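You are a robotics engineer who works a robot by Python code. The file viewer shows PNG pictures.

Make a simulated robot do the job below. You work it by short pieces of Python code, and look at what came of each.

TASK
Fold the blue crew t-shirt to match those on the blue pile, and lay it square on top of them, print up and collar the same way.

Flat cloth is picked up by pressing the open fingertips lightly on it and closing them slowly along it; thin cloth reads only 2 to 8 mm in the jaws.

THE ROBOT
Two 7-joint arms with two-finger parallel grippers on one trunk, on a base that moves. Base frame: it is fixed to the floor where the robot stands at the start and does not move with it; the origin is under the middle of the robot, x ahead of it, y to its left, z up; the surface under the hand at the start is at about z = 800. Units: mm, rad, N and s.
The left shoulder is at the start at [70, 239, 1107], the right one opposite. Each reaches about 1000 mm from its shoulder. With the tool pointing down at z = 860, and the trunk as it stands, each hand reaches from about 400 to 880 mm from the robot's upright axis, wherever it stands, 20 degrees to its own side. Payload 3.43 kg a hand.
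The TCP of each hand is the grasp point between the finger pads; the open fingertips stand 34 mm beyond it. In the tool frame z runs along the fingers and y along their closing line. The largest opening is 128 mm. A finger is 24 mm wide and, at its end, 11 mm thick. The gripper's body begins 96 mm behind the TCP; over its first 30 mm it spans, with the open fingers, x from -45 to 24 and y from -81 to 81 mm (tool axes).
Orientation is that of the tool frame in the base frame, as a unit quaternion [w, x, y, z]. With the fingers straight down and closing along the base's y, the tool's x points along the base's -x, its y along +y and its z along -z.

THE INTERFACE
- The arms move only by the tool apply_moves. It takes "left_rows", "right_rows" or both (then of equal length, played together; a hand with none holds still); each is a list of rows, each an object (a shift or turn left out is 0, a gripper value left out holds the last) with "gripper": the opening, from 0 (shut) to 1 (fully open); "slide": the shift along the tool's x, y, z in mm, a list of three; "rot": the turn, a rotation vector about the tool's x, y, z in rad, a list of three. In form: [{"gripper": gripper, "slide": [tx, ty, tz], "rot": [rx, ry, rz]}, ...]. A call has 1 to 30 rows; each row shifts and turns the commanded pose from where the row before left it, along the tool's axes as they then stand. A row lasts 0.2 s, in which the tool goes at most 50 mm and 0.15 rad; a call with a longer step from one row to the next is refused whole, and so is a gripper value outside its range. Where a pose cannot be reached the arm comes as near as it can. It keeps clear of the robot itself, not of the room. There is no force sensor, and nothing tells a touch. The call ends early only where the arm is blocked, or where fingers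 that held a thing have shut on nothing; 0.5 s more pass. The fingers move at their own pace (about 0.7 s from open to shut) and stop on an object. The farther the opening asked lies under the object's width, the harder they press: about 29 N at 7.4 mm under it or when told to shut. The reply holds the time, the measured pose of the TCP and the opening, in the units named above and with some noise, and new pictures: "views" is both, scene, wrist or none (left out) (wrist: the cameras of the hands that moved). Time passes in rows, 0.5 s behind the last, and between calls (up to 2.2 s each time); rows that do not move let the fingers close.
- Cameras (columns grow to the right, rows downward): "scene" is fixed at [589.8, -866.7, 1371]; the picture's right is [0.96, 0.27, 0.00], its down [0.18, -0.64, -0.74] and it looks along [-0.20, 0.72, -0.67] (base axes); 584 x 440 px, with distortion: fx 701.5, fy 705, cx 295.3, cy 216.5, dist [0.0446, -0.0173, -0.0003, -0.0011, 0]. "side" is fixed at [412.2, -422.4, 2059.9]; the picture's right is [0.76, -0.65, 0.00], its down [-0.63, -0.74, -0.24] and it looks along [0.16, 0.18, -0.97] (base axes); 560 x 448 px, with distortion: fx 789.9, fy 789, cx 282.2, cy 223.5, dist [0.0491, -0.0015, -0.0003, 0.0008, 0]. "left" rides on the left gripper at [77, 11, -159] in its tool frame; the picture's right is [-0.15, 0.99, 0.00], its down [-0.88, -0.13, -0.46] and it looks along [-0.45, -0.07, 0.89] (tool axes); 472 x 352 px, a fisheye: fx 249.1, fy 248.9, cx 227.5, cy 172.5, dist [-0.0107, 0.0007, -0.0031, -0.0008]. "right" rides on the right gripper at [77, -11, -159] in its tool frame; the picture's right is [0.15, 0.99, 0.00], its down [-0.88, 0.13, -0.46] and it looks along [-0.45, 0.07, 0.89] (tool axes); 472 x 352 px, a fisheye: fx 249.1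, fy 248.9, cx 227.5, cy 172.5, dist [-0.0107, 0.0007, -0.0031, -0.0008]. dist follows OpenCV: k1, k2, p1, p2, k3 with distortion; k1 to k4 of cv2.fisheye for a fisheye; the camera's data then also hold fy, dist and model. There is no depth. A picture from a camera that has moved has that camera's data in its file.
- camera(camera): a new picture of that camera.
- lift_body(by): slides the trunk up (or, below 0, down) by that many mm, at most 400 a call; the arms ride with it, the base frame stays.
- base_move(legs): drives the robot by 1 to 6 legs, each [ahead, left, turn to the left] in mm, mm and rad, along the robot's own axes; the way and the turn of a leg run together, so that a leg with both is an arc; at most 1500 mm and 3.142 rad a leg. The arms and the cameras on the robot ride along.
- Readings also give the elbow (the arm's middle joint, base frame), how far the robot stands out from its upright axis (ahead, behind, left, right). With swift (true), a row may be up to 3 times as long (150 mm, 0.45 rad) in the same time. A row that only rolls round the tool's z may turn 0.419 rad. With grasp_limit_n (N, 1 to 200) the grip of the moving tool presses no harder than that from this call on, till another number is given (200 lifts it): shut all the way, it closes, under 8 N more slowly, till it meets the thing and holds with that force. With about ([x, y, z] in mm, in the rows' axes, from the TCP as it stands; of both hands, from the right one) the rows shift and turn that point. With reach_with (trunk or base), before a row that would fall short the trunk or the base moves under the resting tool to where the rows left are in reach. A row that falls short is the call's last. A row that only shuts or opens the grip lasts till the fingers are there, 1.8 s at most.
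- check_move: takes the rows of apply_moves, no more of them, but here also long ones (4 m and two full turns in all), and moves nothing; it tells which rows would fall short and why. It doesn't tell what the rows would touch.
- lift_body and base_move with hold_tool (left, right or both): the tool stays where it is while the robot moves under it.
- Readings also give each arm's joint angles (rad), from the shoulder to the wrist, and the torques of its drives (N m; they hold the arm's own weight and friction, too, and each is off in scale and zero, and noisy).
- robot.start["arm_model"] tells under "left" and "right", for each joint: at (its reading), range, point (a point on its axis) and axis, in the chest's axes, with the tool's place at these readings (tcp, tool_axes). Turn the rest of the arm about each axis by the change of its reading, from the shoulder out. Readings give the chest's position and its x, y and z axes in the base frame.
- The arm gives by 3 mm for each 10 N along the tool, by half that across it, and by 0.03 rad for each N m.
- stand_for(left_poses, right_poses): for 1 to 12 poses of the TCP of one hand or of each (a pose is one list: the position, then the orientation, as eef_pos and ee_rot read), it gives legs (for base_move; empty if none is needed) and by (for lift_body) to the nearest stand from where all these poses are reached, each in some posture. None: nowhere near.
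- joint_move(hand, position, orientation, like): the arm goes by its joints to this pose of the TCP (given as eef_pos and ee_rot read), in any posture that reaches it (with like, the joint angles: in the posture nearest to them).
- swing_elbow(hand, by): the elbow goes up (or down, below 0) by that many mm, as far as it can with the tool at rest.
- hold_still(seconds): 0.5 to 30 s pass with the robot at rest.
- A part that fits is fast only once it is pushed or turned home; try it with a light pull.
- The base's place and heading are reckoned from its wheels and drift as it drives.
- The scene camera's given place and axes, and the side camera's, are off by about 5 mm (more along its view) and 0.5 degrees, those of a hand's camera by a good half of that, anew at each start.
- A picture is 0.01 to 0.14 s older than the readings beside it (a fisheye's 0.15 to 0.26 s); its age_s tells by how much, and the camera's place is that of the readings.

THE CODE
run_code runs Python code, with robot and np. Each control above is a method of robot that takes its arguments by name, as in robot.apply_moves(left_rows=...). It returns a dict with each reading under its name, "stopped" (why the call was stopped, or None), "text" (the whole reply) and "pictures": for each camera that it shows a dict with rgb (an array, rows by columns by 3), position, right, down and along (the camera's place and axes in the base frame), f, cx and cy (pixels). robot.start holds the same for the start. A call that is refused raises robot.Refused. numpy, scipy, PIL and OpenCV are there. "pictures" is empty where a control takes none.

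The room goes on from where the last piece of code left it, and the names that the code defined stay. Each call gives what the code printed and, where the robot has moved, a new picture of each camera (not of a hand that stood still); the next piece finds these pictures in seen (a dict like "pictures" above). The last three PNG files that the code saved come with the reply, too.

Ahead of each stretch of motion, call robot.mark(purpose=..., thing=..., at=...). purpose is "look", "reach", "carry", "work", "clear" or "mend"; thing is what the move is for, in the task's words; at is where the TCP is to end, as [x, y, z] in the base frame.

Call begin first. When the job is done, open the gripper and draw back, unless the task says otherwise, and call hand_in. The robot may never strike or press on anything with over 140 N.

Request:
begin()

```text
The code runs in /workdir/runs/start0.
t: 0.0
left_eef_pos: [657.6, -22.0, 1122.3]
left_ee_rot: [0.0, 0.0, 1.0, 0.001]
left_finger_gap: 128.0
left_joint angles: [2.042, 0.093, -1.691, 1.107, -1.119, 1.714, -2.122]
left_joint torques: [39.88, 1.87, 8.16, -3.77, 0.12, -0.05, 0.23]
left_elbow: [454.0, 247.0, 1298.0]
right_eef_pos: [406.0, -453.4, 1079.5]
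right_ee_rot: [-0.002, -0.001, 1.0, 0.001]
right_finger_gap: 128.0
right_joint angles: [-0.037, 2.033, 0.316, 2.091, -1.04, 1.559, -2.543]
right_joint torques: [7.54, 20.97, 6.68, -5.29, 0.07, 0.03, 0.09]
right_elbow: [108.0, -618.0, 1306.0]
trunk travel left (down, up): [-587.0, 353.0]
robot x, y, heading: [-1.7, 2.9, 0.002]
stands out: [710.0, 300.0, 320.0, 710.0]
chest position: [3.8, -2.1, 1106.3]
chest axes: [[1.0, 0.0, -0.0035], [0.0, 1.0, 0.0019], [0.0035, -0.0019, 1.0]]
at 0 s; pictures: scene, right, left, side
```

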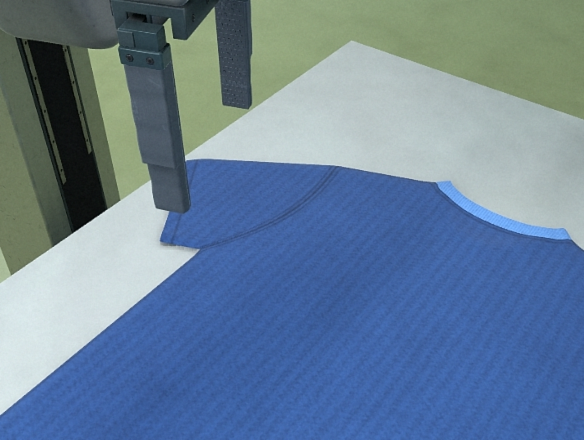

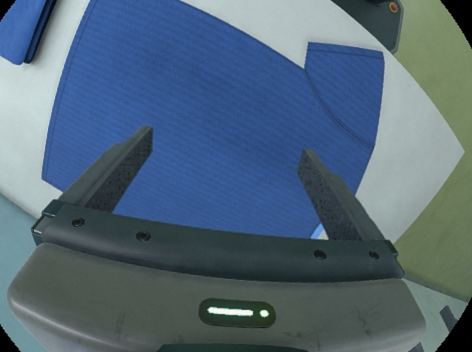

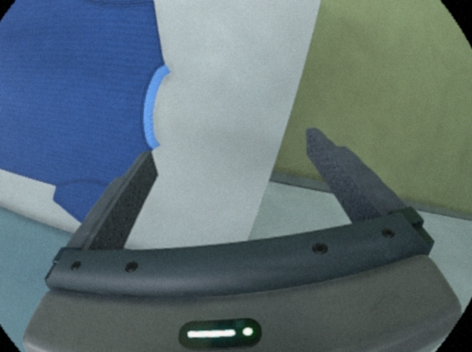

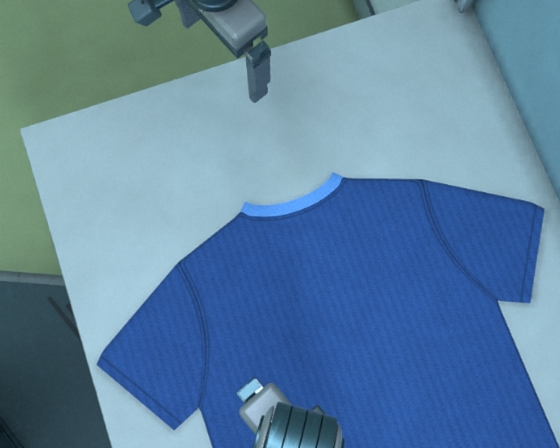

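```python
import numpy as np, cv2
from PIL import Image
s=robot.start
print(s.keys())
for k,p in s['pictures'].items():
    print(k,{a:(b if a!='rgb' else b.shape) for a,b in p.items()})
print(s['arm_model'])
print(s['text'])
```

```text
dict_keys(['stopped', 'text', 't', 'left_eef_pos', 'left_ee_rot', 'left_finger_gap', 'left_joint angles', 'left_joint torques', 'left_elbow', 'right_eef_pos', 'right_ee_rot', 'right_finger_gap', 'right_joint angles', 'right_joint torques', 'right_elbow', 'trunk travel left (down, up)', 'robot x, y, heading', 'stands out', 'chest position', 'chest axes', 'pictures', 'arm_model'])
scene {'position': array([ 589.8, -866.7, 1371. ]), 'right': array([0.9626, 0.2708, 0.    ]), 'down': array([ 0.181 , -0.6435, -0.7438]), 'along': array([-0.2014,  0.716 , -0.6684]), 'f': 701.5, 'cx': 295.3, 'cy': 216.5, 'fy': 705.0, 'dist': array([ 0.0446, -0.0173, -0.0003, -0.0011,  0.    ]), 'model': 'radial', 'age_s': 0.08, 'rgb': (440, 584, 3)}
right {'position': array([ 329.2, -464.6, 1238.7]), 'right': array([-0.1477,  0.989 ,  0.0017]), 'down': array([0.8813, 0.1309, 0.4539]), 'along': array([ 0.4487,  0.0684, -0.8911]), 'f': 249.1, 'cx': 227.5, 'cy': 172.5, 'fy': 248.9, 'dist': array([-0.0107,  0.0007, -0.0031, -0.0008]), 'model': 'fisheye', 'age_s': 0.236, 'rgb': (352, 472, 3)}
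left {'position': array([ 580.3,  -11.5, 1281.7]), 'right': array([0.1457, 0.9893, 0.0015]), 'down': array([ 0.8804, -0.1304,  0.4561]), 'along': array([ 0.4514, -0.0651, -0.89  ]), 'f': 249.1, 'cx': 227.5, 'cy': 172.5, 'fy': 248.9, 'dist': array([-0.0107,  0.0007, -0.0031, -0.0008]), 'model': 'fisheye', 'age_s': 0.214, 'rgb': (352, 472, 3)}
side {'position': array([ 412.2, -422.4, 2059.9]), 'right': array([ 0.7628, -0.6467,  0.    ]), 'down': array([-0.6276, -0.7403, -0.2409]), 'along': array([ 0.1558,  0.1838, -0.9705]), 'f': 789.9, 'cx': 282.2, 'cy': 223.5, 'fy': 789.0, 'dist': array([ 0.0491, -0.0015, -0.0003,  0.0008,  0.    ]), 'model': 'radial', 'age_s': 0.072, 'rgb': (448, 560, 3)}
{'left': {'at': [2.04256, 0.09233, -1.69122, 1.10671, -1.11928, 1.71339, -2.12249], 'range': [[-1.15192, 2.96706], [-0.40143, 2.56563], [-2.56563, 2.56563], [0.03491, 2.51327], [-2.86234, 2.86234], [-2.00713, 2.00713], [-3.00197, 3.00197]], 'point': [[66.2, 165.4, 0.3], [66.2, 241.5, 0.1], [179.9, 253.5, 58.7], [449.9, 249.2, 193.2], [529.6, 175.6, 223.3], [648.2, -17.2, 257.0], [648.6, -17.3, 202.0]], 'axis': [[0.0, -1.0, 0.0019], [-0.4576, 0.0017, 0.8892], [-0.8854, -0.0931, -0.4554], [0.4444, 0.118, -0.888], [-0.5183, 0.8424, -0.1475], [0.8514, 0.5246, 0.0044], [-0.0066, 0.0023, 1.0]], 'slides': [False, False, False, False, False, False, False], 'tcp': [649.8, -17.8, 21.0], 'tool_axes': [[-1.0, -0.0006, -0.0066], [-0.0006, 1.0, -0.0023], [0.0066, -0.0023, -1.0]]}, 'right': {'at': [-0.037, 2.03331, 0.31521, 2.09125, -1.03934, 1.5591, -2.54225], 'range': [[-1.15192, 2.96706], [-0.40143, 2.56563], [-2.56563, 2.56563], [0.03491, 2.51327], [-2.86234, 2.86234], [-2.00713, 2.00713], [-3.00197, 3.00197]], 'point': [[66.2, -161.2, 0.9], [66.2, -237.3, 1.0], [68.1, -352.2, 58.6], [103.9, -615.8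, 200.8], [208.7, -578.0, 216.4], [397.6, -448.7, 214.1], [397.8, -448.9, 159.1]], 'axis': [[0.0, -1.0, 0.0019], [-0.9994, 0.0001, 0.0336], [0.015, -0.8941, 0.4476], [-0.2813, 0.4258, 0.86], [0.825, 0.565, -0.0099], [-0.5651, 0.825, -0.0041], [0.0037, -0.0024, -1.0]], 'slides': [False, False, False, False, False, False, False], 'tcp': [398.5, -449.3, -21.9], 'tool_axes': [[-1.0, -0.0012, -0.0037], [-0.0012, 1.0, -0.0024], [0.0037, -0.0024, -1.0]]}}
t: 0.0
left_eef_pos: [657.6, -22.0, 1122.3]
left_ee_rot: [0.0, 0.0, 1.0, 0.001]
left_finger_gap: 128.0
left_joint angles: [2.042, 0.093, -1.691, 1.107, -1.119, 1.714, -2.122]
left_joint torques: [39.88, 1.87, 8.16, -3.77, 0.12, -0.05, 0.23]
left_elbow: [454.0, 247.0, 1298.0]
right_eef_pos: [406.0, -453.4, 1079.5]
right_ee_rot: [-0.002, -0.001, 1.0, 0.001]
right_finger_gap: 128.0
right_joint angles: [-0.037, 2.033, 0.316, 2.091, -1.04, 1.559, -2.543]
right_joint torques: [7.54, 20.97, 6.68, -5.29, 0.07, 0.03, 0.09]
right_elbow: [108.0, -618.0, 1306.0]
trunk travel left (down, up): [-587.0, 353.0]
robot x, y, heading: [-1.7, 2.9, 0.002]
stands out: [710.0, 300.0, 320.0, 710.0]
chest position: [3.8, -2.1, 1106.3]
chest axes: [[1.0, 0.0, -0.0035], [0.0, 1.0, 0.0019], [0.0035, -0.0019, 1.0]]
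at 0 s; pictures: none, as the robot has not moved
```

```python
def proj(p,P):
    P=np.asarray(P,float); d=P-p['position']
    R=np.array([p['right'],p['down'],p['along']])
    c=d@R.T
    if p['model']=='fisheye':
        r=np.hypot(c[...,0],c[...,1]); th=np.arctan2(r,c[...,2]); k=p['dist']
        td=th*(1+k[0]*th**2+k[1]*th**4+k[2]*th**6+k[3]*th**8)
        sc=td/np.maximum(r,1e-9); x=c[...,0]*sc; y=c[...,1]*sc
        bad=th>1.35
    else:
        x=c[...,0]/c[...,2]; y=c[...,1]/c[...,2]; k1,k2,p1,p2,k3=p['dist']; r2=x*x+y*y
        f=1+k1*r2+k2*r2**2+k3*r2**3
        bad=(c[...,2]<=0)|(r2>1)
        x,y=x*f+2*p1*x*y+p2*(r2+2*x*x), y*f+p1*(r2+2*y*y)+2*p2*x*y
    u=p['f']*x+p['cx']; v=p['fy']*y+p['cy']
    u=np.where(bad,-1e4,u)
    return np.stack([u,v],-1)
def ray(p,uv):
    uv=np.asarray(uv,float).reshape(-1,1,2)
    K=np.array([[p['f'],0,p['cx']],[0,p['fy'],p['cy']],[0,0,1]])
    if p['model']=='fisheye': n=cv2.fisheye.undistortPoints(uv,K,np.array(p['dist'],float))
    else: n=cv2.undistortPoints(uv,K,np.array(p['dist'],float))
    n=n.reshape(-1,2)
    d=n[:,:1]*p['right']+n[:,1:]*p['down']+p['along']
    return d/np.linalg.norm(d,axis=1,keepdims=True)
def unp(p,uv,z=800):
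    d=ray(p,uv); t=(z-p['position'][2])/d[:,2]
    return p['position']+d*t[:,None]
def ortho(p,x0=0,x1=1200,y0=-1300,y1=300,z=800,s=0.6,grid=100):
    # picture: up=+x, left=+y
    W=int((y1-y0)*s);H=int((x1-x0)*s)
    jj,ii=np.meshgrid(np.arange(W),np.arange(H))
    P=np.stack([x1-ii/s,y1-jj/s,np.full(jj.shape,z,float)],-1)
    uv=proj(p,P).astype(np.float32)
    im=cv2.remap(p['rgb'],uv[...,0],uv[...,1],cv2.INTER_CUBIC)
    if grid:
        ov=im.copy()
        for x in range(int(np.ceil(x0/grid)*grid),int(x1)+1,grid):
            i=int(round((x1-x)*s)); cv2.line(ov,(0,i),(W,i),(255,255,0),1)
        for y in range(int(np.ceil(y0/grid)*grid),int(y1)+1,grid):
            j=int(round((y1-y)*s)); cv2.line(ov,(j,0),(j,H),(255,255,0),1)
        im=cv2.addWeighted(ov,0.3,im,0.7,0)
        for x in range(int(np.ceil(x0/grid)*grid),int(x1)+1,grid):
            cv2.putText(im,str(x),(2,int((x1-x)*s)-2),0,0.38,(255,80,80),1)
        for y in range(int(np.ceil(y0/grid)*grid),int(y1)+1,grid):
            cv2.putText(im,str(y),(int((y1-y)*s)+2,10),0,0.38,(255,80,80),1)
    return im
def save(im,n): Image.fromarray(im).save(n+'.png')
P0=s['pictures']
save(ortho(P0['side'],x0=-200,y0=-1400),'o1'); save(ortho(P0['right'],x0=-200,y0=-1400),'o2');
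save(cv2.resize(P0['right']['rgb'],None,fx=2.5,fy=2.5,interpolation=cv2.INTER_CUBIC),'o3')
```

```text
at 0 s; pictures: o1.png, o2.png, o3.png
```

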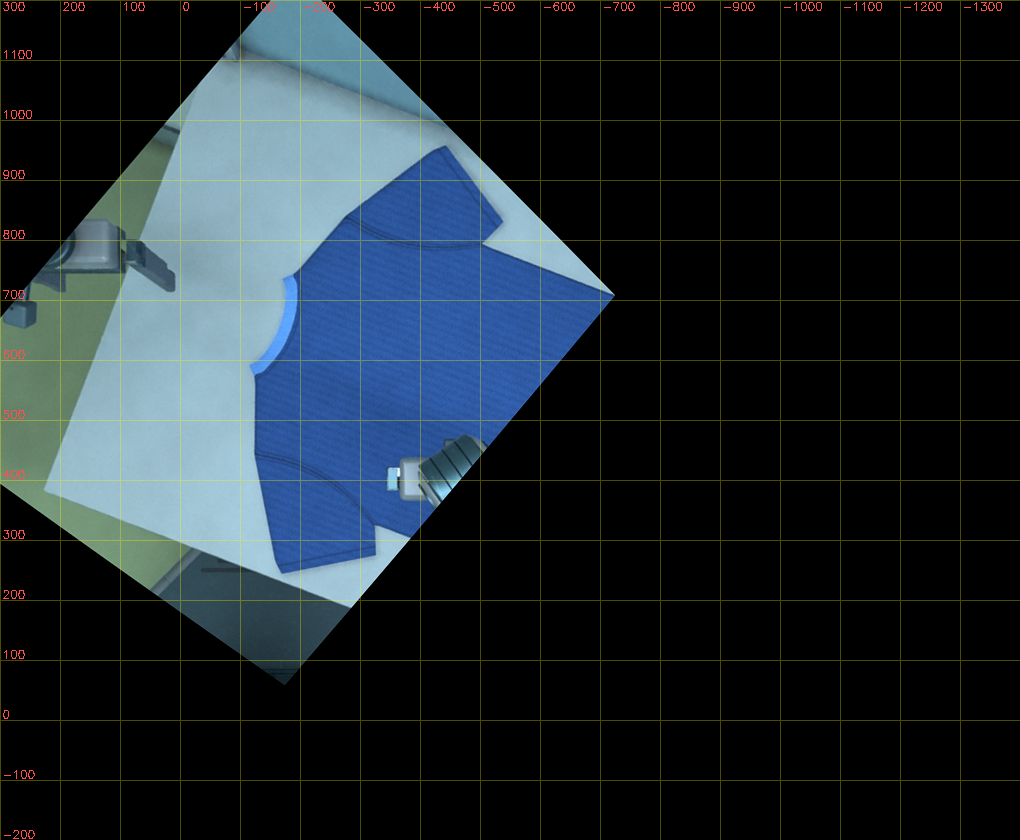

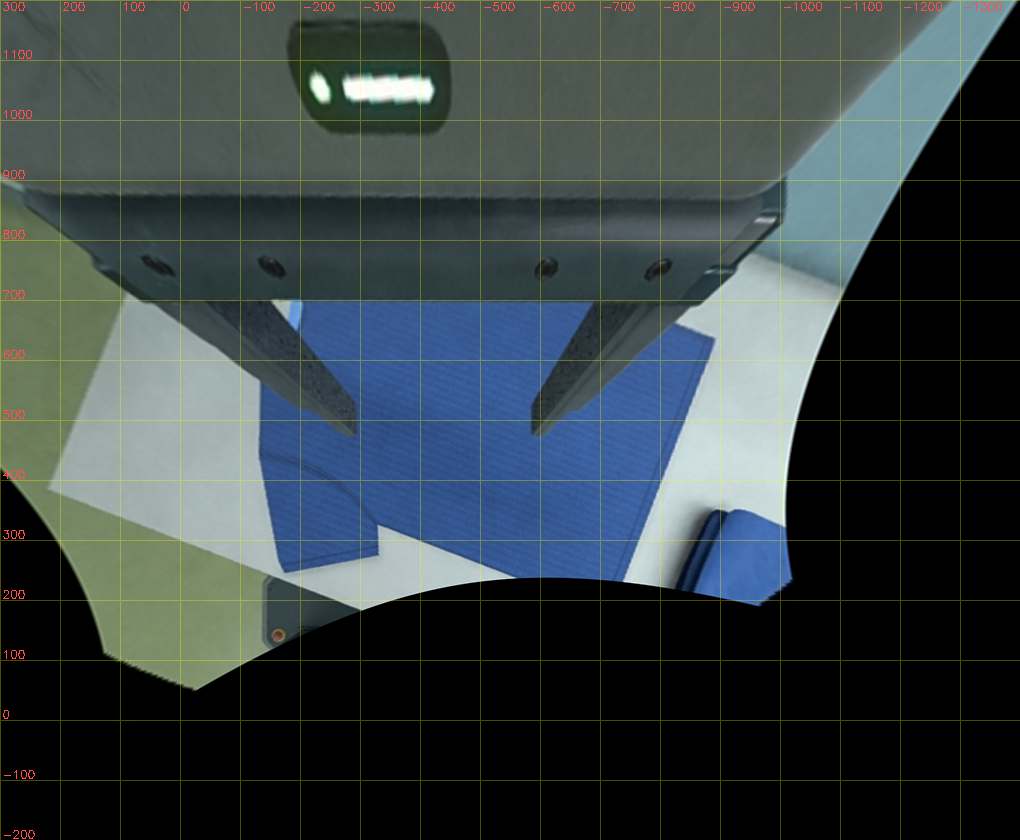

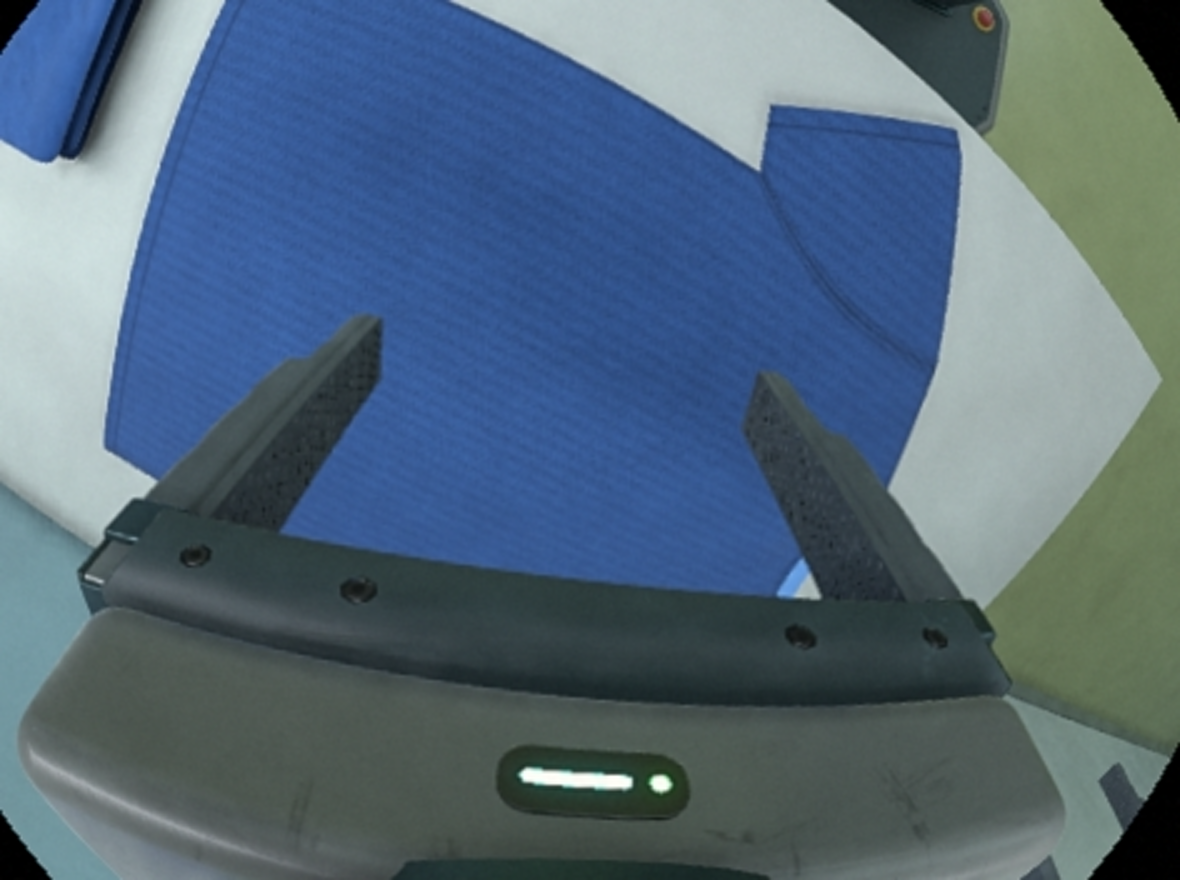

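```python
def big(im,f=2.5,g=1.0):
    im=(255*(im/255.)**g).astype(np.uint8)
    return cv2.resize(im,None,fx=f,fy=f,interpolation=cv2.INTER_CUBIC)
save(big(P0['side']['rgb'],2.2,0.6),'o1'); save(big(P0['scene']['rgb'],2,0.7),'o2'); save(big(P0['left']['rgb'],2.4,0.8),'o3')
```

```text
at 0 s; pictures: o1.png, o2.png, o3.png
```

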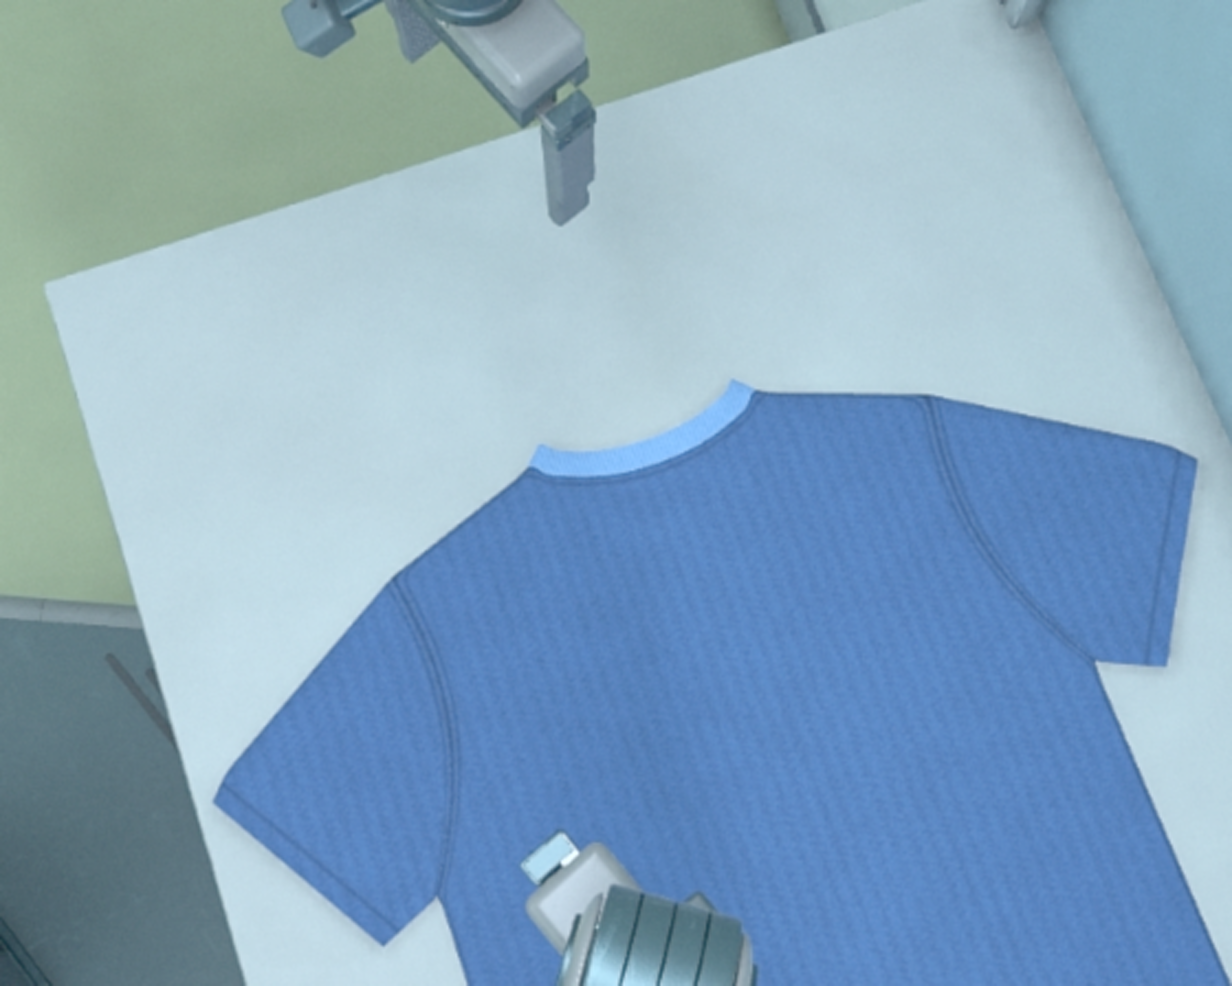

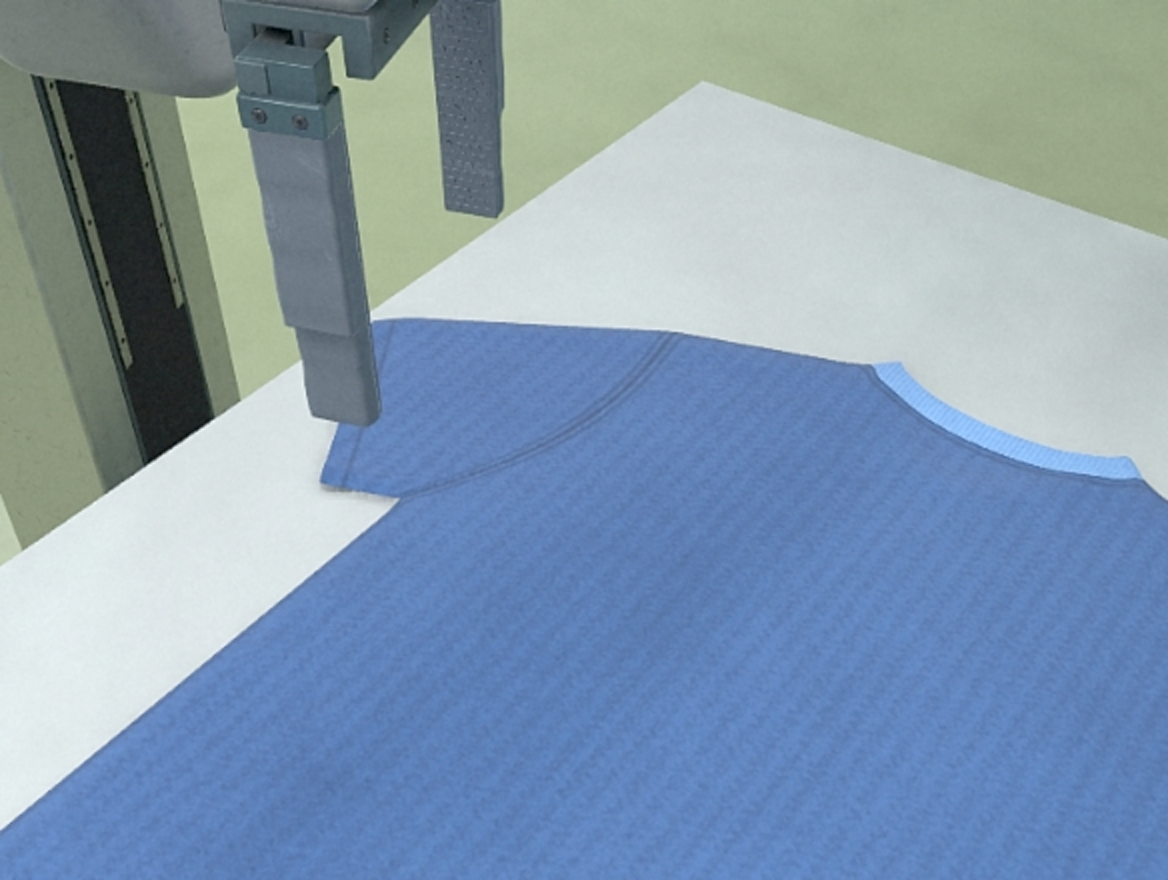

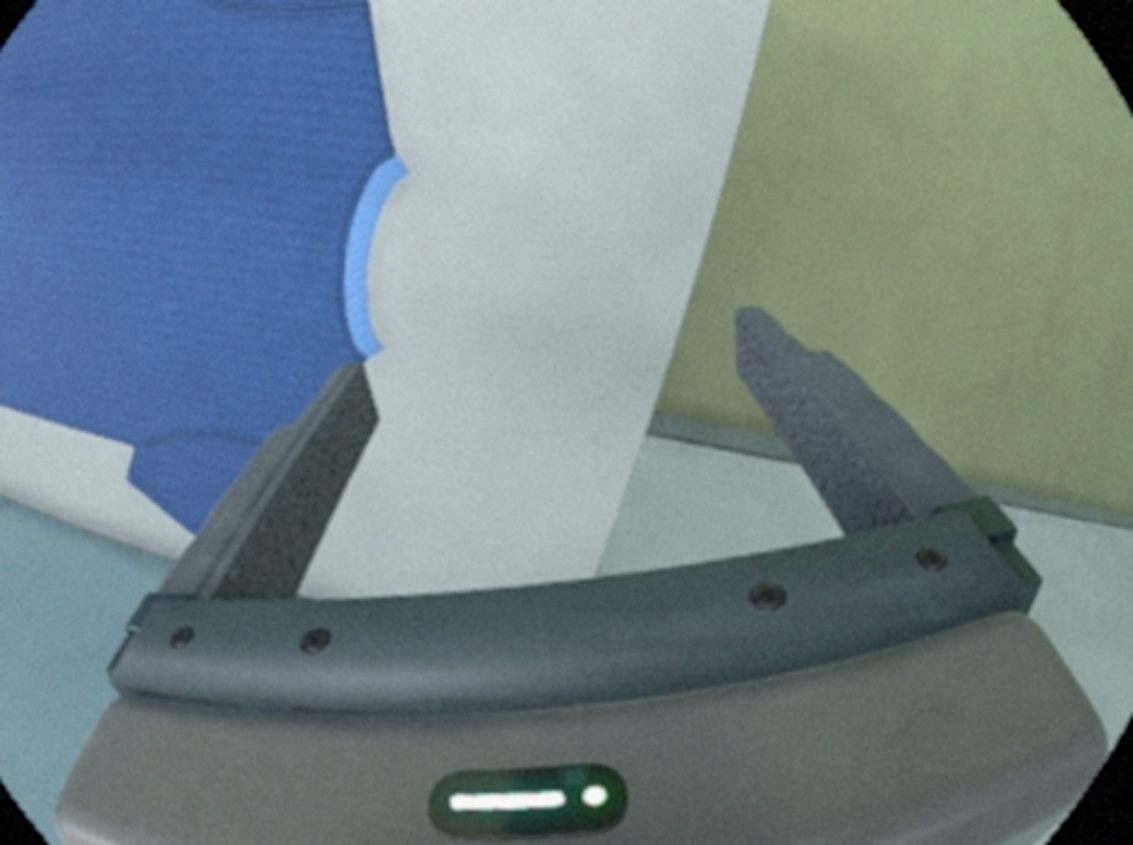

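```python
sd=P0['side']
e=unp(sd,np.array([[46,287],[243,984]])/2.2-0.27); print(e); d=e[1]-e[0]; print(np.arctan2(d[1],d[0])+np.pi/2)
e2=unp(P0['scene'],np.array([[704,81],[0,567]])/2-0.25); print(e2); d=e2[1]-e2[0]; print(np.arctan2(d[1],d[0])+np.pi/2)
TH=-0.367
eU=np.array([np.cos(TH),np.sin(TH),0]); eV=np.array([-np.sin(TH),np.cos(TH),0]); eZ=np.array([0,0,1.])
RT=np.array([eU,eV,eZ]).T
def B(p): return np.asarray(p,float)@RT.T
def T(p): return np.asarray(p,float)@RT
def orthoT(p,u0=200,u1=1150,v0=-1200,v1=400,z=800,s=0.7,grid=100,g=0.8):
    W=int((v1-v0)*s);H=int((u1-u0)*s)
    jj,ii=np.meshgrid(np.arange(W),np.arange(H))
    P=B(np.stack([u1-ii/s,v1-jj/s,np.full(jj.shape,z,float)],-1))
    uv=proj(p,P).astype(np.float32)
    im=cv2.remap(p['rgb'],uv[...,0],uv[...,1],cv2.INTER_CUBIC)
    im=(255*(im/255.)**g).astype(np.uint8)
    if grid:
        ov=im.copy()
        xs=range(int(np.ceil(u0/grid)*grid),int(u1)+1,grid); ys=range(int(np.ceil(v0/grid)*grid),int(v1)+1,grid)
        for x in xs:
            i=int(round((u1-x)*s)); cv2.line(ov,(0,i),(W,i),(255,255,0),1)
        for y in ys:
            j=int(round((v1-y)*s)); cv2.line(ov,(j,0),(j,H),(255,255,0),1)
        im=cv2.addWeighted(ov,0.3,im,0.7,0)
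        for x in xs: cv2.putText(im,str(x),(2,int((u1-x)*s)-2),0,0.38,(255,60,60),1)
        for y in ys: cv2.putText(im,str(y),(int((v1-y)*s)+2,10),0,0.38,(255,60,60),1)
    return im
kp={'collarN':(541,445),'collarF':(733,380),'neckN':(531,467),'neckF':(755,391),'shN':(395,577),'shF':(930,396),'tipN':(214,800),'tipF':(1197,459),'cuffN':(385,946),'cuffF':(1167,665),'pitN':(440,898),'pitF':(1095,661),'sideN':(467,984),'sideF':(1228,984)}
for k,v in kp.items(): print(k,T(unp(sd,np.array(v)/2.2-0.27,802))[0].round(0))
kp={'hemF':(105,446),'hemX':(225,2),'pitN':(762,174),'cuffN':(771,104),'tipN':(957,129),'shN':(937,367),'sideN':(452,1),'corner':(1162,379)}
for k,v in kp.items(): print('R',k,T(unp(P0['right'],np.array(v)/2.5-0.3,802))[0].round(0))
print(T(e),T(e2))
save(orthoT(P0['side']),'o1');save(orthoT(P0['right']),'o2');save(orthoT(P0['scene']),'o3')
```

```text
[[ 383.21255658  224.65163824  800.        ]
 [ 186.2009029  -282.44196238  800.        ]]
-0.37056336318980154
[[ 389.76848422  195.04516277  800.        ]
 [ 136.29453491 -447.1415556   800.        ]]
-0.3759329199821768
collarN [594. 103. 802.]
collarF [748. 103. 802.]
neckN [582.  89. 802.]
neckF [761.  90. 802.]
shN [461.  43. 802.]
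shF [884.  42. 802.]
tipN [291. -69. 802.]
tipF [1052.  -69.  802.]
cuffN [ 376. -205.  802.]
cuffF [ 969. -204.  802.]
pitN [ 422. -187.  802.]
pitF [ 922. -184.  802.]
sideN [ 422. -249.  802.]
sideF [ 919. -420.  802.]
R hemF [ 909. -601.  802.]
R hemX [ 482. -603.  802.]
R pitN [ 423. -188.  802.]
R cuffN [ 376. -210.  802.]
R tipN [292. -74. 802.]
R shN [459.  36. 802.]
R sideN [ 422. -435.  802.]
R corner [281. 342. 802.]
[[ 277.08487604  347.19474874  800.        ]
 [ 275.14634012 -196.82156862  800.        ]] [[ 293.8275329   321.91220499  800.        ]
 [ 287.66032267 -368.46073027  800.        ]]
at 0 s; pictures: o1.png, o2.png, o3.png
```

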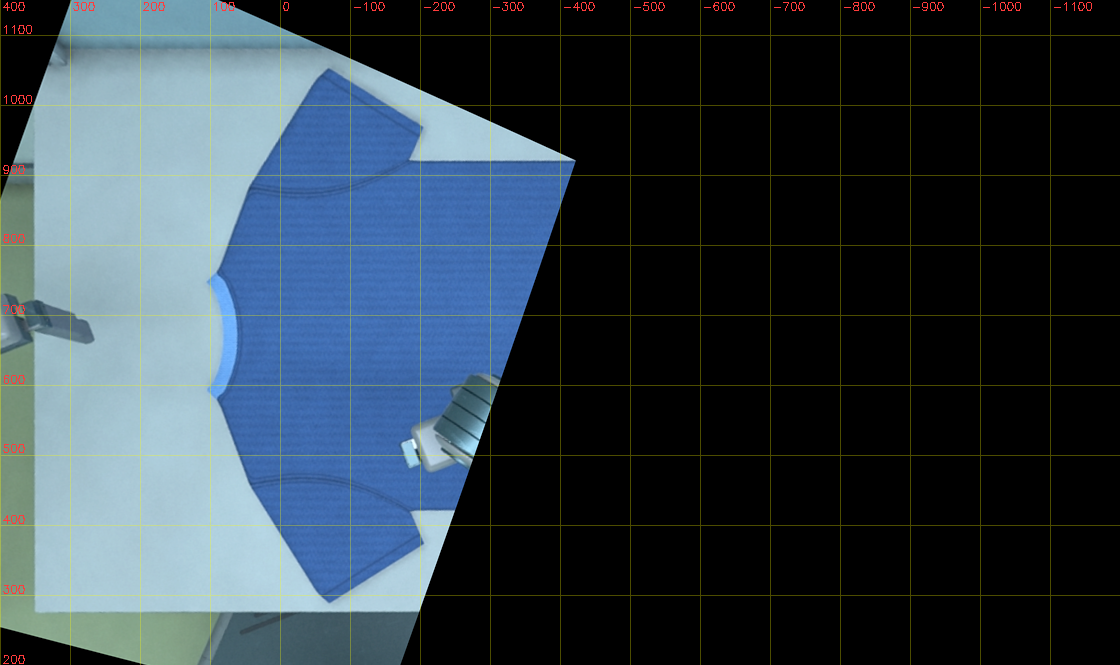

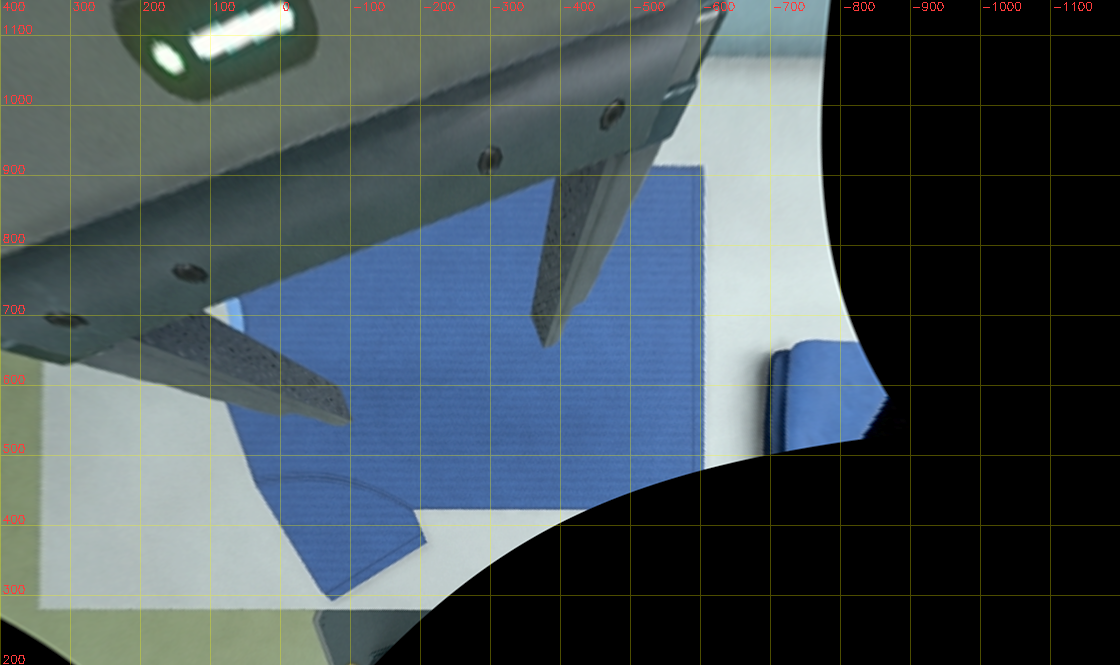

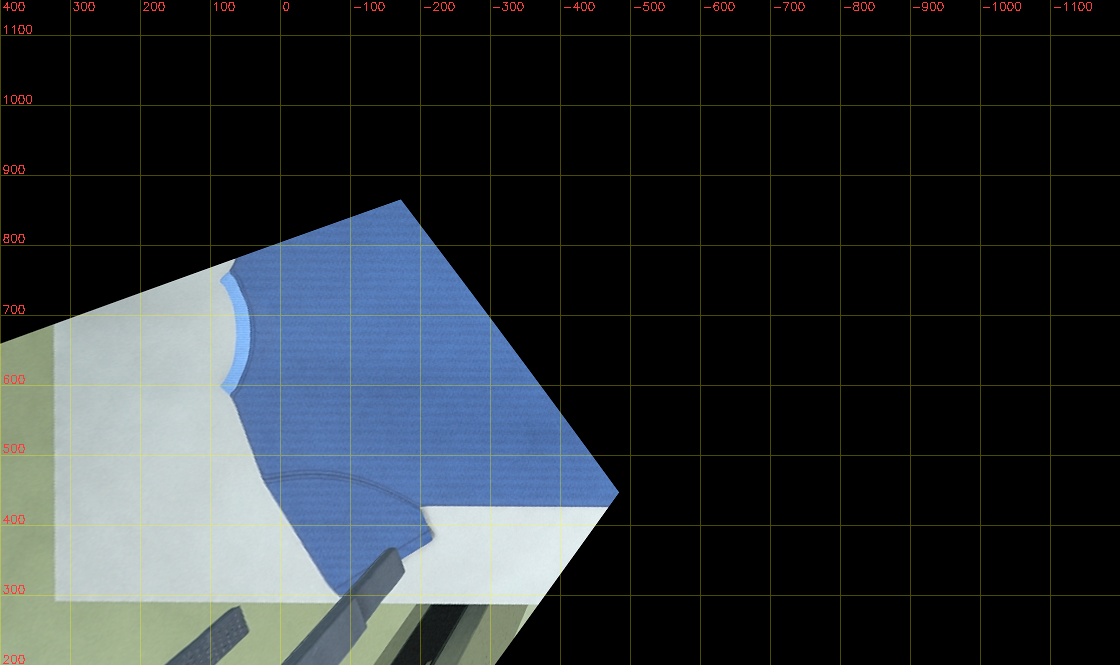

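```python
def leg_to(st,xy,hd):
    x,y,h=st['robot x, y, heading']; d=np.array(xy[:2])-[x,y]
    c,s_=np.cos(h),np.sin(h); dl=np.array([c*d[0]+s_*d[1],-s_*d[0]+c*d[1]]); ph=hd-h
    if abs(ph)<1e-4: return [float(dl[0]),float(dl[1]),float(ph)]
    V=np.array([[np.sin(ph),-(1-np.cos(ph))],[1-np.cos(ph),np.sin(ph)]])/ph
    a=np.linalg.solve(V,dl); return [float(a[0]),float(a[1]),float(ph)]
lg=leg_to(s,B([0,-280,0]),TH); print(lg)
robot.mark(purpose='reach',thing='blue crew t-shirt',at=B([406,-733,1080]).tolist())
st=robot.base_move(legs=[lg]); print(st['text'])
pr=robot.camera(camera='right')['pictures']['right']
save(orthoT(pr,u0=100,u1=1100,v0=-1500,v1=-100,s=0.8),'o1'); save(big(pr['rgb']),'o2')
```

```text
[-49.44939455901176, -279.37347244823485, -0.369]
t: 2.8
left_eef_pos: [501.9, -531.2, 1122.3]
left_ee_rot: [-0.001, 0.188, 0.982, 0.001]
left_finger_gap: 128.0
left_joint angles: [2.042, 0.093, -1.691, 1.107, -1.119, 1.714, -2.122]
left_joint torques: [40.05, 1.42, 8.44, -3.25, 0.08, -0.03, 0.33]
left_elbow: [413.0, -207.0, 1298.0]
right_eef_pos: [108.4, -839.0, 1079.6]
right_ee_rot: [-0.002, 0.188, 0.982, 0.001]
right_finger_gap: 128.0
right_joint angles: [-0.038, 2.033, 0.316, 2.091, -1.038, 1.559, -2.543]
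right_joint torques: [8.21, 20.15, 6.8, -5.16, 0.0, 0.15, 0.04]
right_elbow: [-229.0, -882.0, 1306.0]
trunk travel left (down, up): [-587.0, 353.0]
robot x, y, heading: [-98.8, -266.2, -0.378]
stands out: [710.0, 300.0, 320.0, 710.0]
chest position: [-97.8, -270.7, 1106.3]
chest axes: [[0.9287, -0.3707, -0.0035], [0.3707, 0.9287, 0.0015], [0.0027, -0.0027, 1.0]]
at 3 s; pictures: scene, right, left, side, o1.png, o2.png
```

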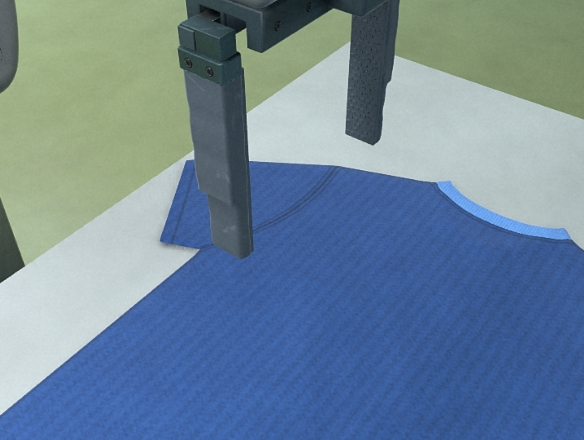

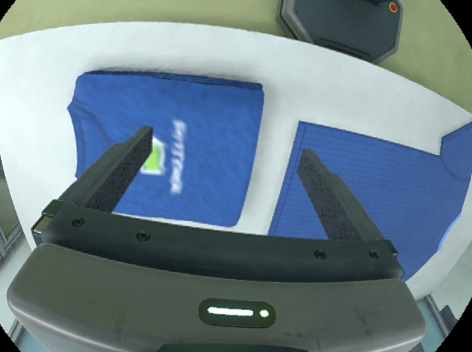

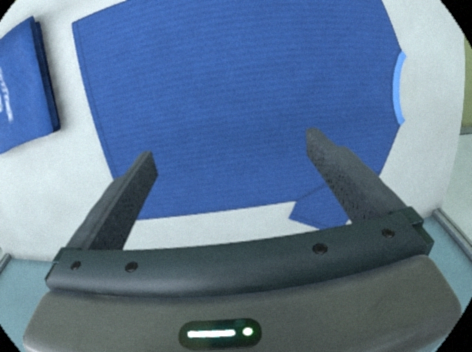

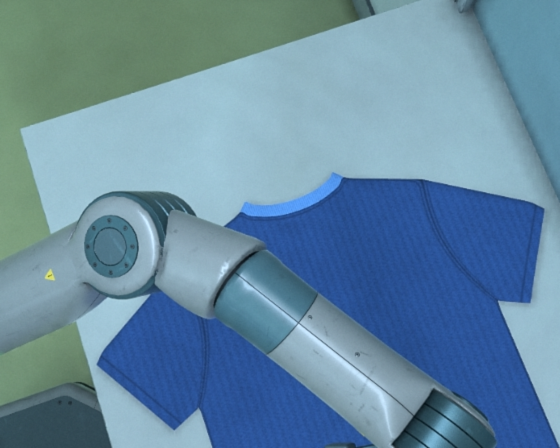

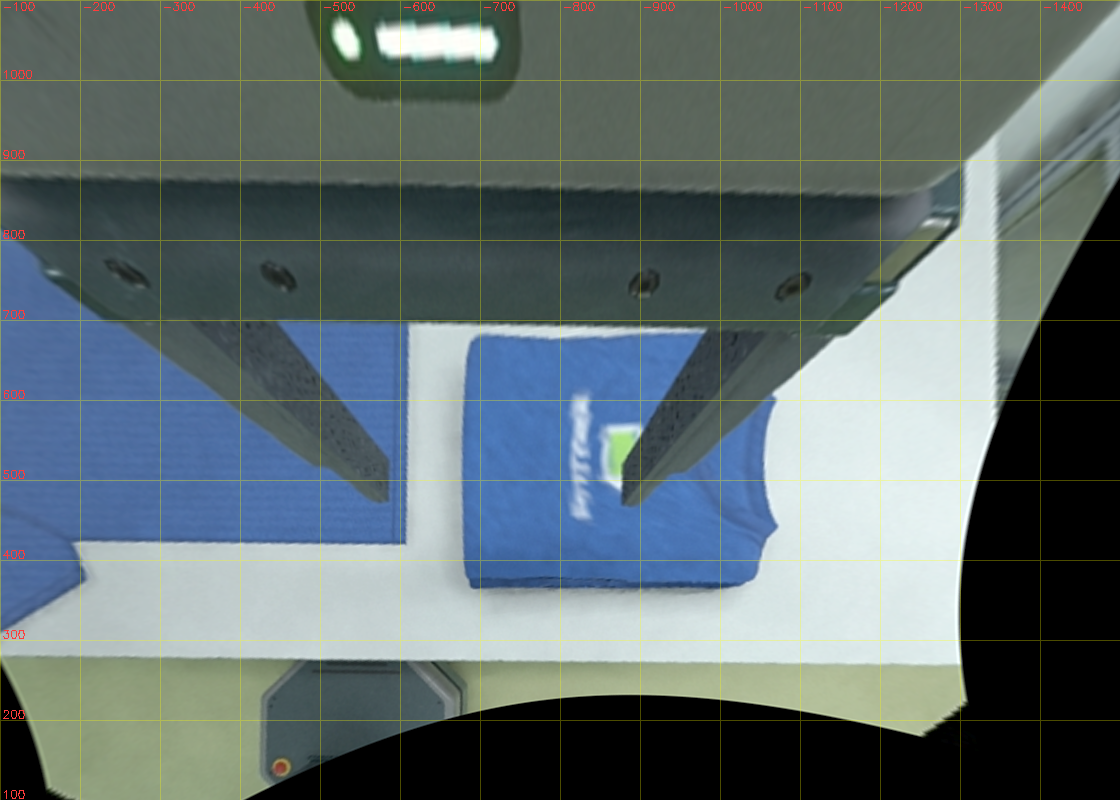

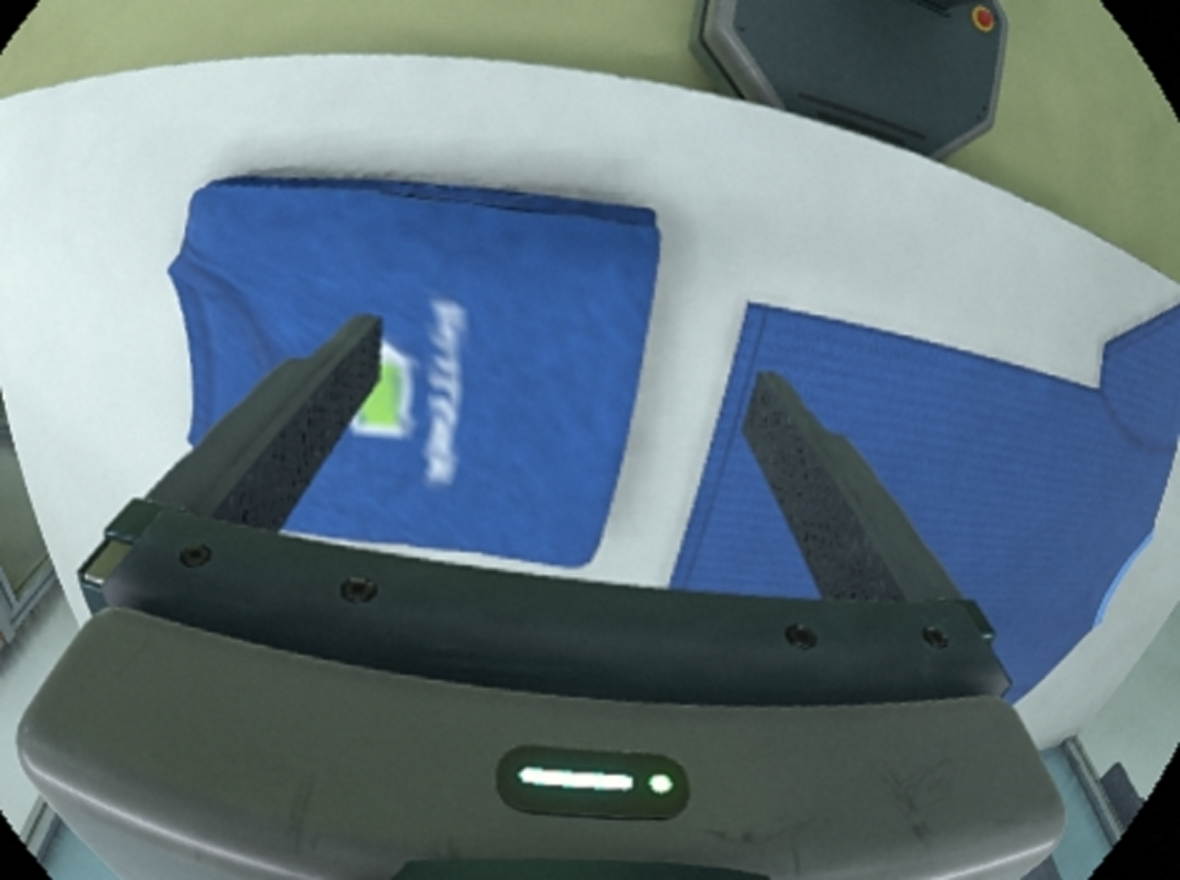

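```python
P1={k:v for k,v in seen.items()}
def crop(p,u0,v0,u1,v1,f=6,g=0.7):
    im=big(p['rgb'][v0:v1,u0:u1],f,g).copy()
    for u in range((u0//10+1)*10,u1,10):
        x=int((u-u0+0.5)*f); cv2.line(im,(x,0),(x,6),(255,0,0),1)
        if u%20==0: cv2.putText(im,str(u),(x-10,18),0,0.38,(255,0,0),1)
    for v in range((v0//10+1)*10,v1,10):
        y=int((v-v0+0.5)*f); cv2.line(im,(0,y),(6,y),(255,0,0),1)
        if v%20==0: cv2.putText(im,str(v),(8,y+4),0,0.38,(255,0,0),1)
    return im
save(crop(P1['left'],0,0,110,170,5),'o1'); save(crop(P1['right'],55,55,315,245,4),'o2'); save(crop(P0['right'],0,0,100,90,8),'o3')
```

```text
at 3 s; pictures: o1.png, o2.png, o3.png
```

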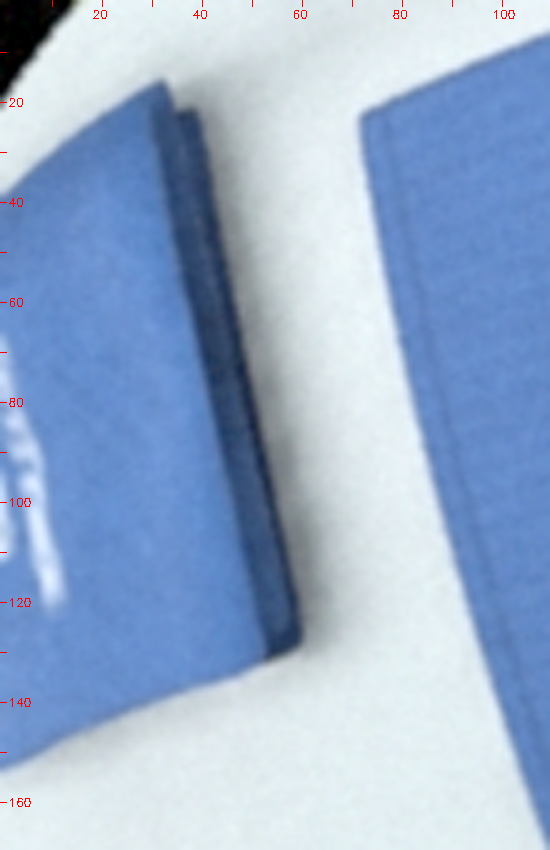

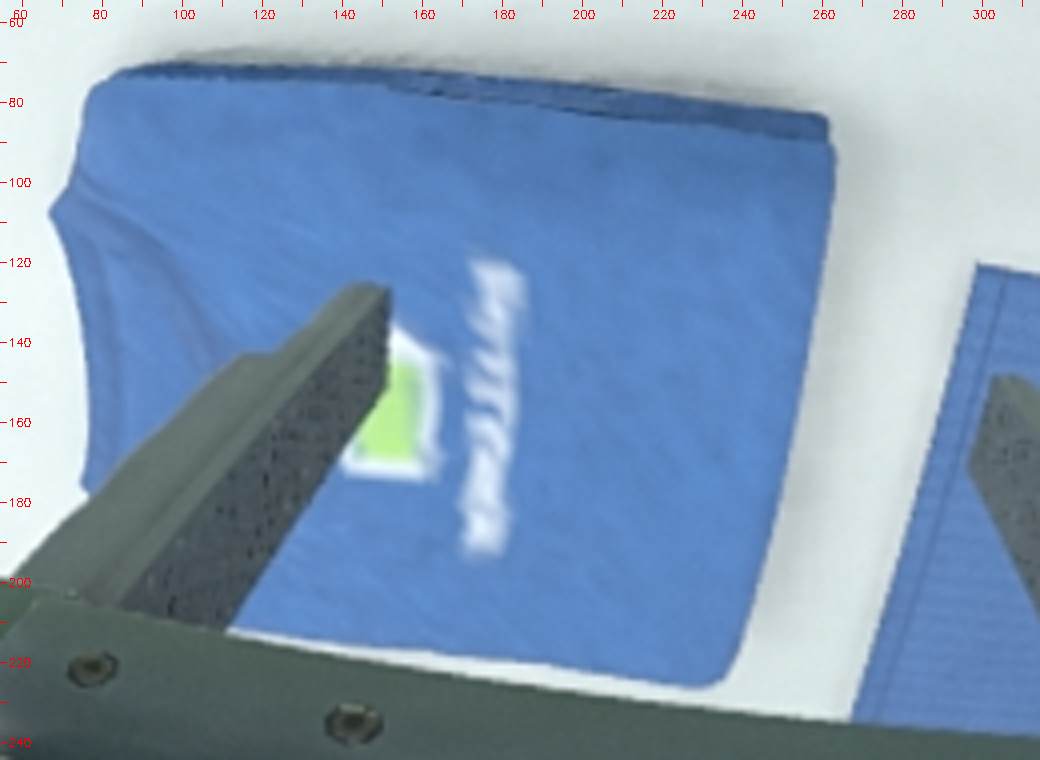

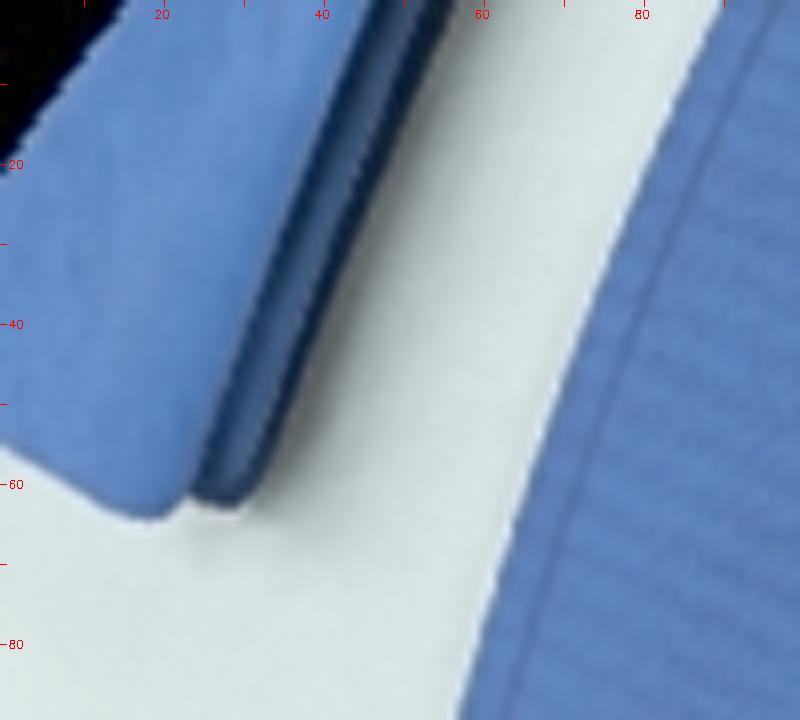

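```python
def tri(obs):
    A=np.zeros((3,3));b=np.zeros(3)
    for p,uv in obs:
        d=ray(p,uv)[0]; M=np.eye(3)-np.outer(d,d); A+=M; b+=M@p['position']
    X=np.linalg.solve(A,b)
    return T(X).round(1),[np.round(proj(p,X)-uv,1) for p,uv in obs]
print('hem near',tri([(P1['left'],(71.7,23)),(P1['right'],(298.7,120.5))]))
print('pile near top',tri([(P1['left'],(31.5,16)),(P1['right'],(262.5,90))]))
print('pile near bot',tri([(P1['left'],(39,21.5)),(P1['right'],(261,83.5))]))
print('pile far top',tri([(P1['left'],(52,131)),(P1['right'],(235,225)),(P0['right'],(20,64))]))
print('text end',tri([(P1['left'],(10.5,121)),(P1['right'],(175.5,193))]))
save(orthoT(P1['right'],u0=300,u1=750,v0=-1150,v1=-550,s=1.8,z=835,grid=50),'o1')
save(orthoT(P1['left'],u0=300,u1=1100,v0=-1000,v1=200,s=0.95,z=802,grid=50),'o2')
```

```text
hem near (array([ 422.6, -608.3,  801.1]), [array([ 0.3, -1. ]), array([-0.8,  0.9])])
pile near top (array([ 371.3, -690.7,  840.5]), [array([-0.1,  0.2]), array([ 0.2, -0.2])])
pile near bot (array([ 372.6, -694. ,  806. ]), [array([ 0.9, -3.7]), array([-3.1,  4. ])])
pile far top (array([ 639.8, -696.2,  846.5]), [array([ 1.3, -0.8]), array([-0.3,  0.6]), array([-1. , -0.5])])
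text end (array([ 577.2, -818.4,  855.8]), [array([ 0.7, -1.8]), array([-1.3,  2. ])])
at 3 s; pictures: o1.png, o2.png
```

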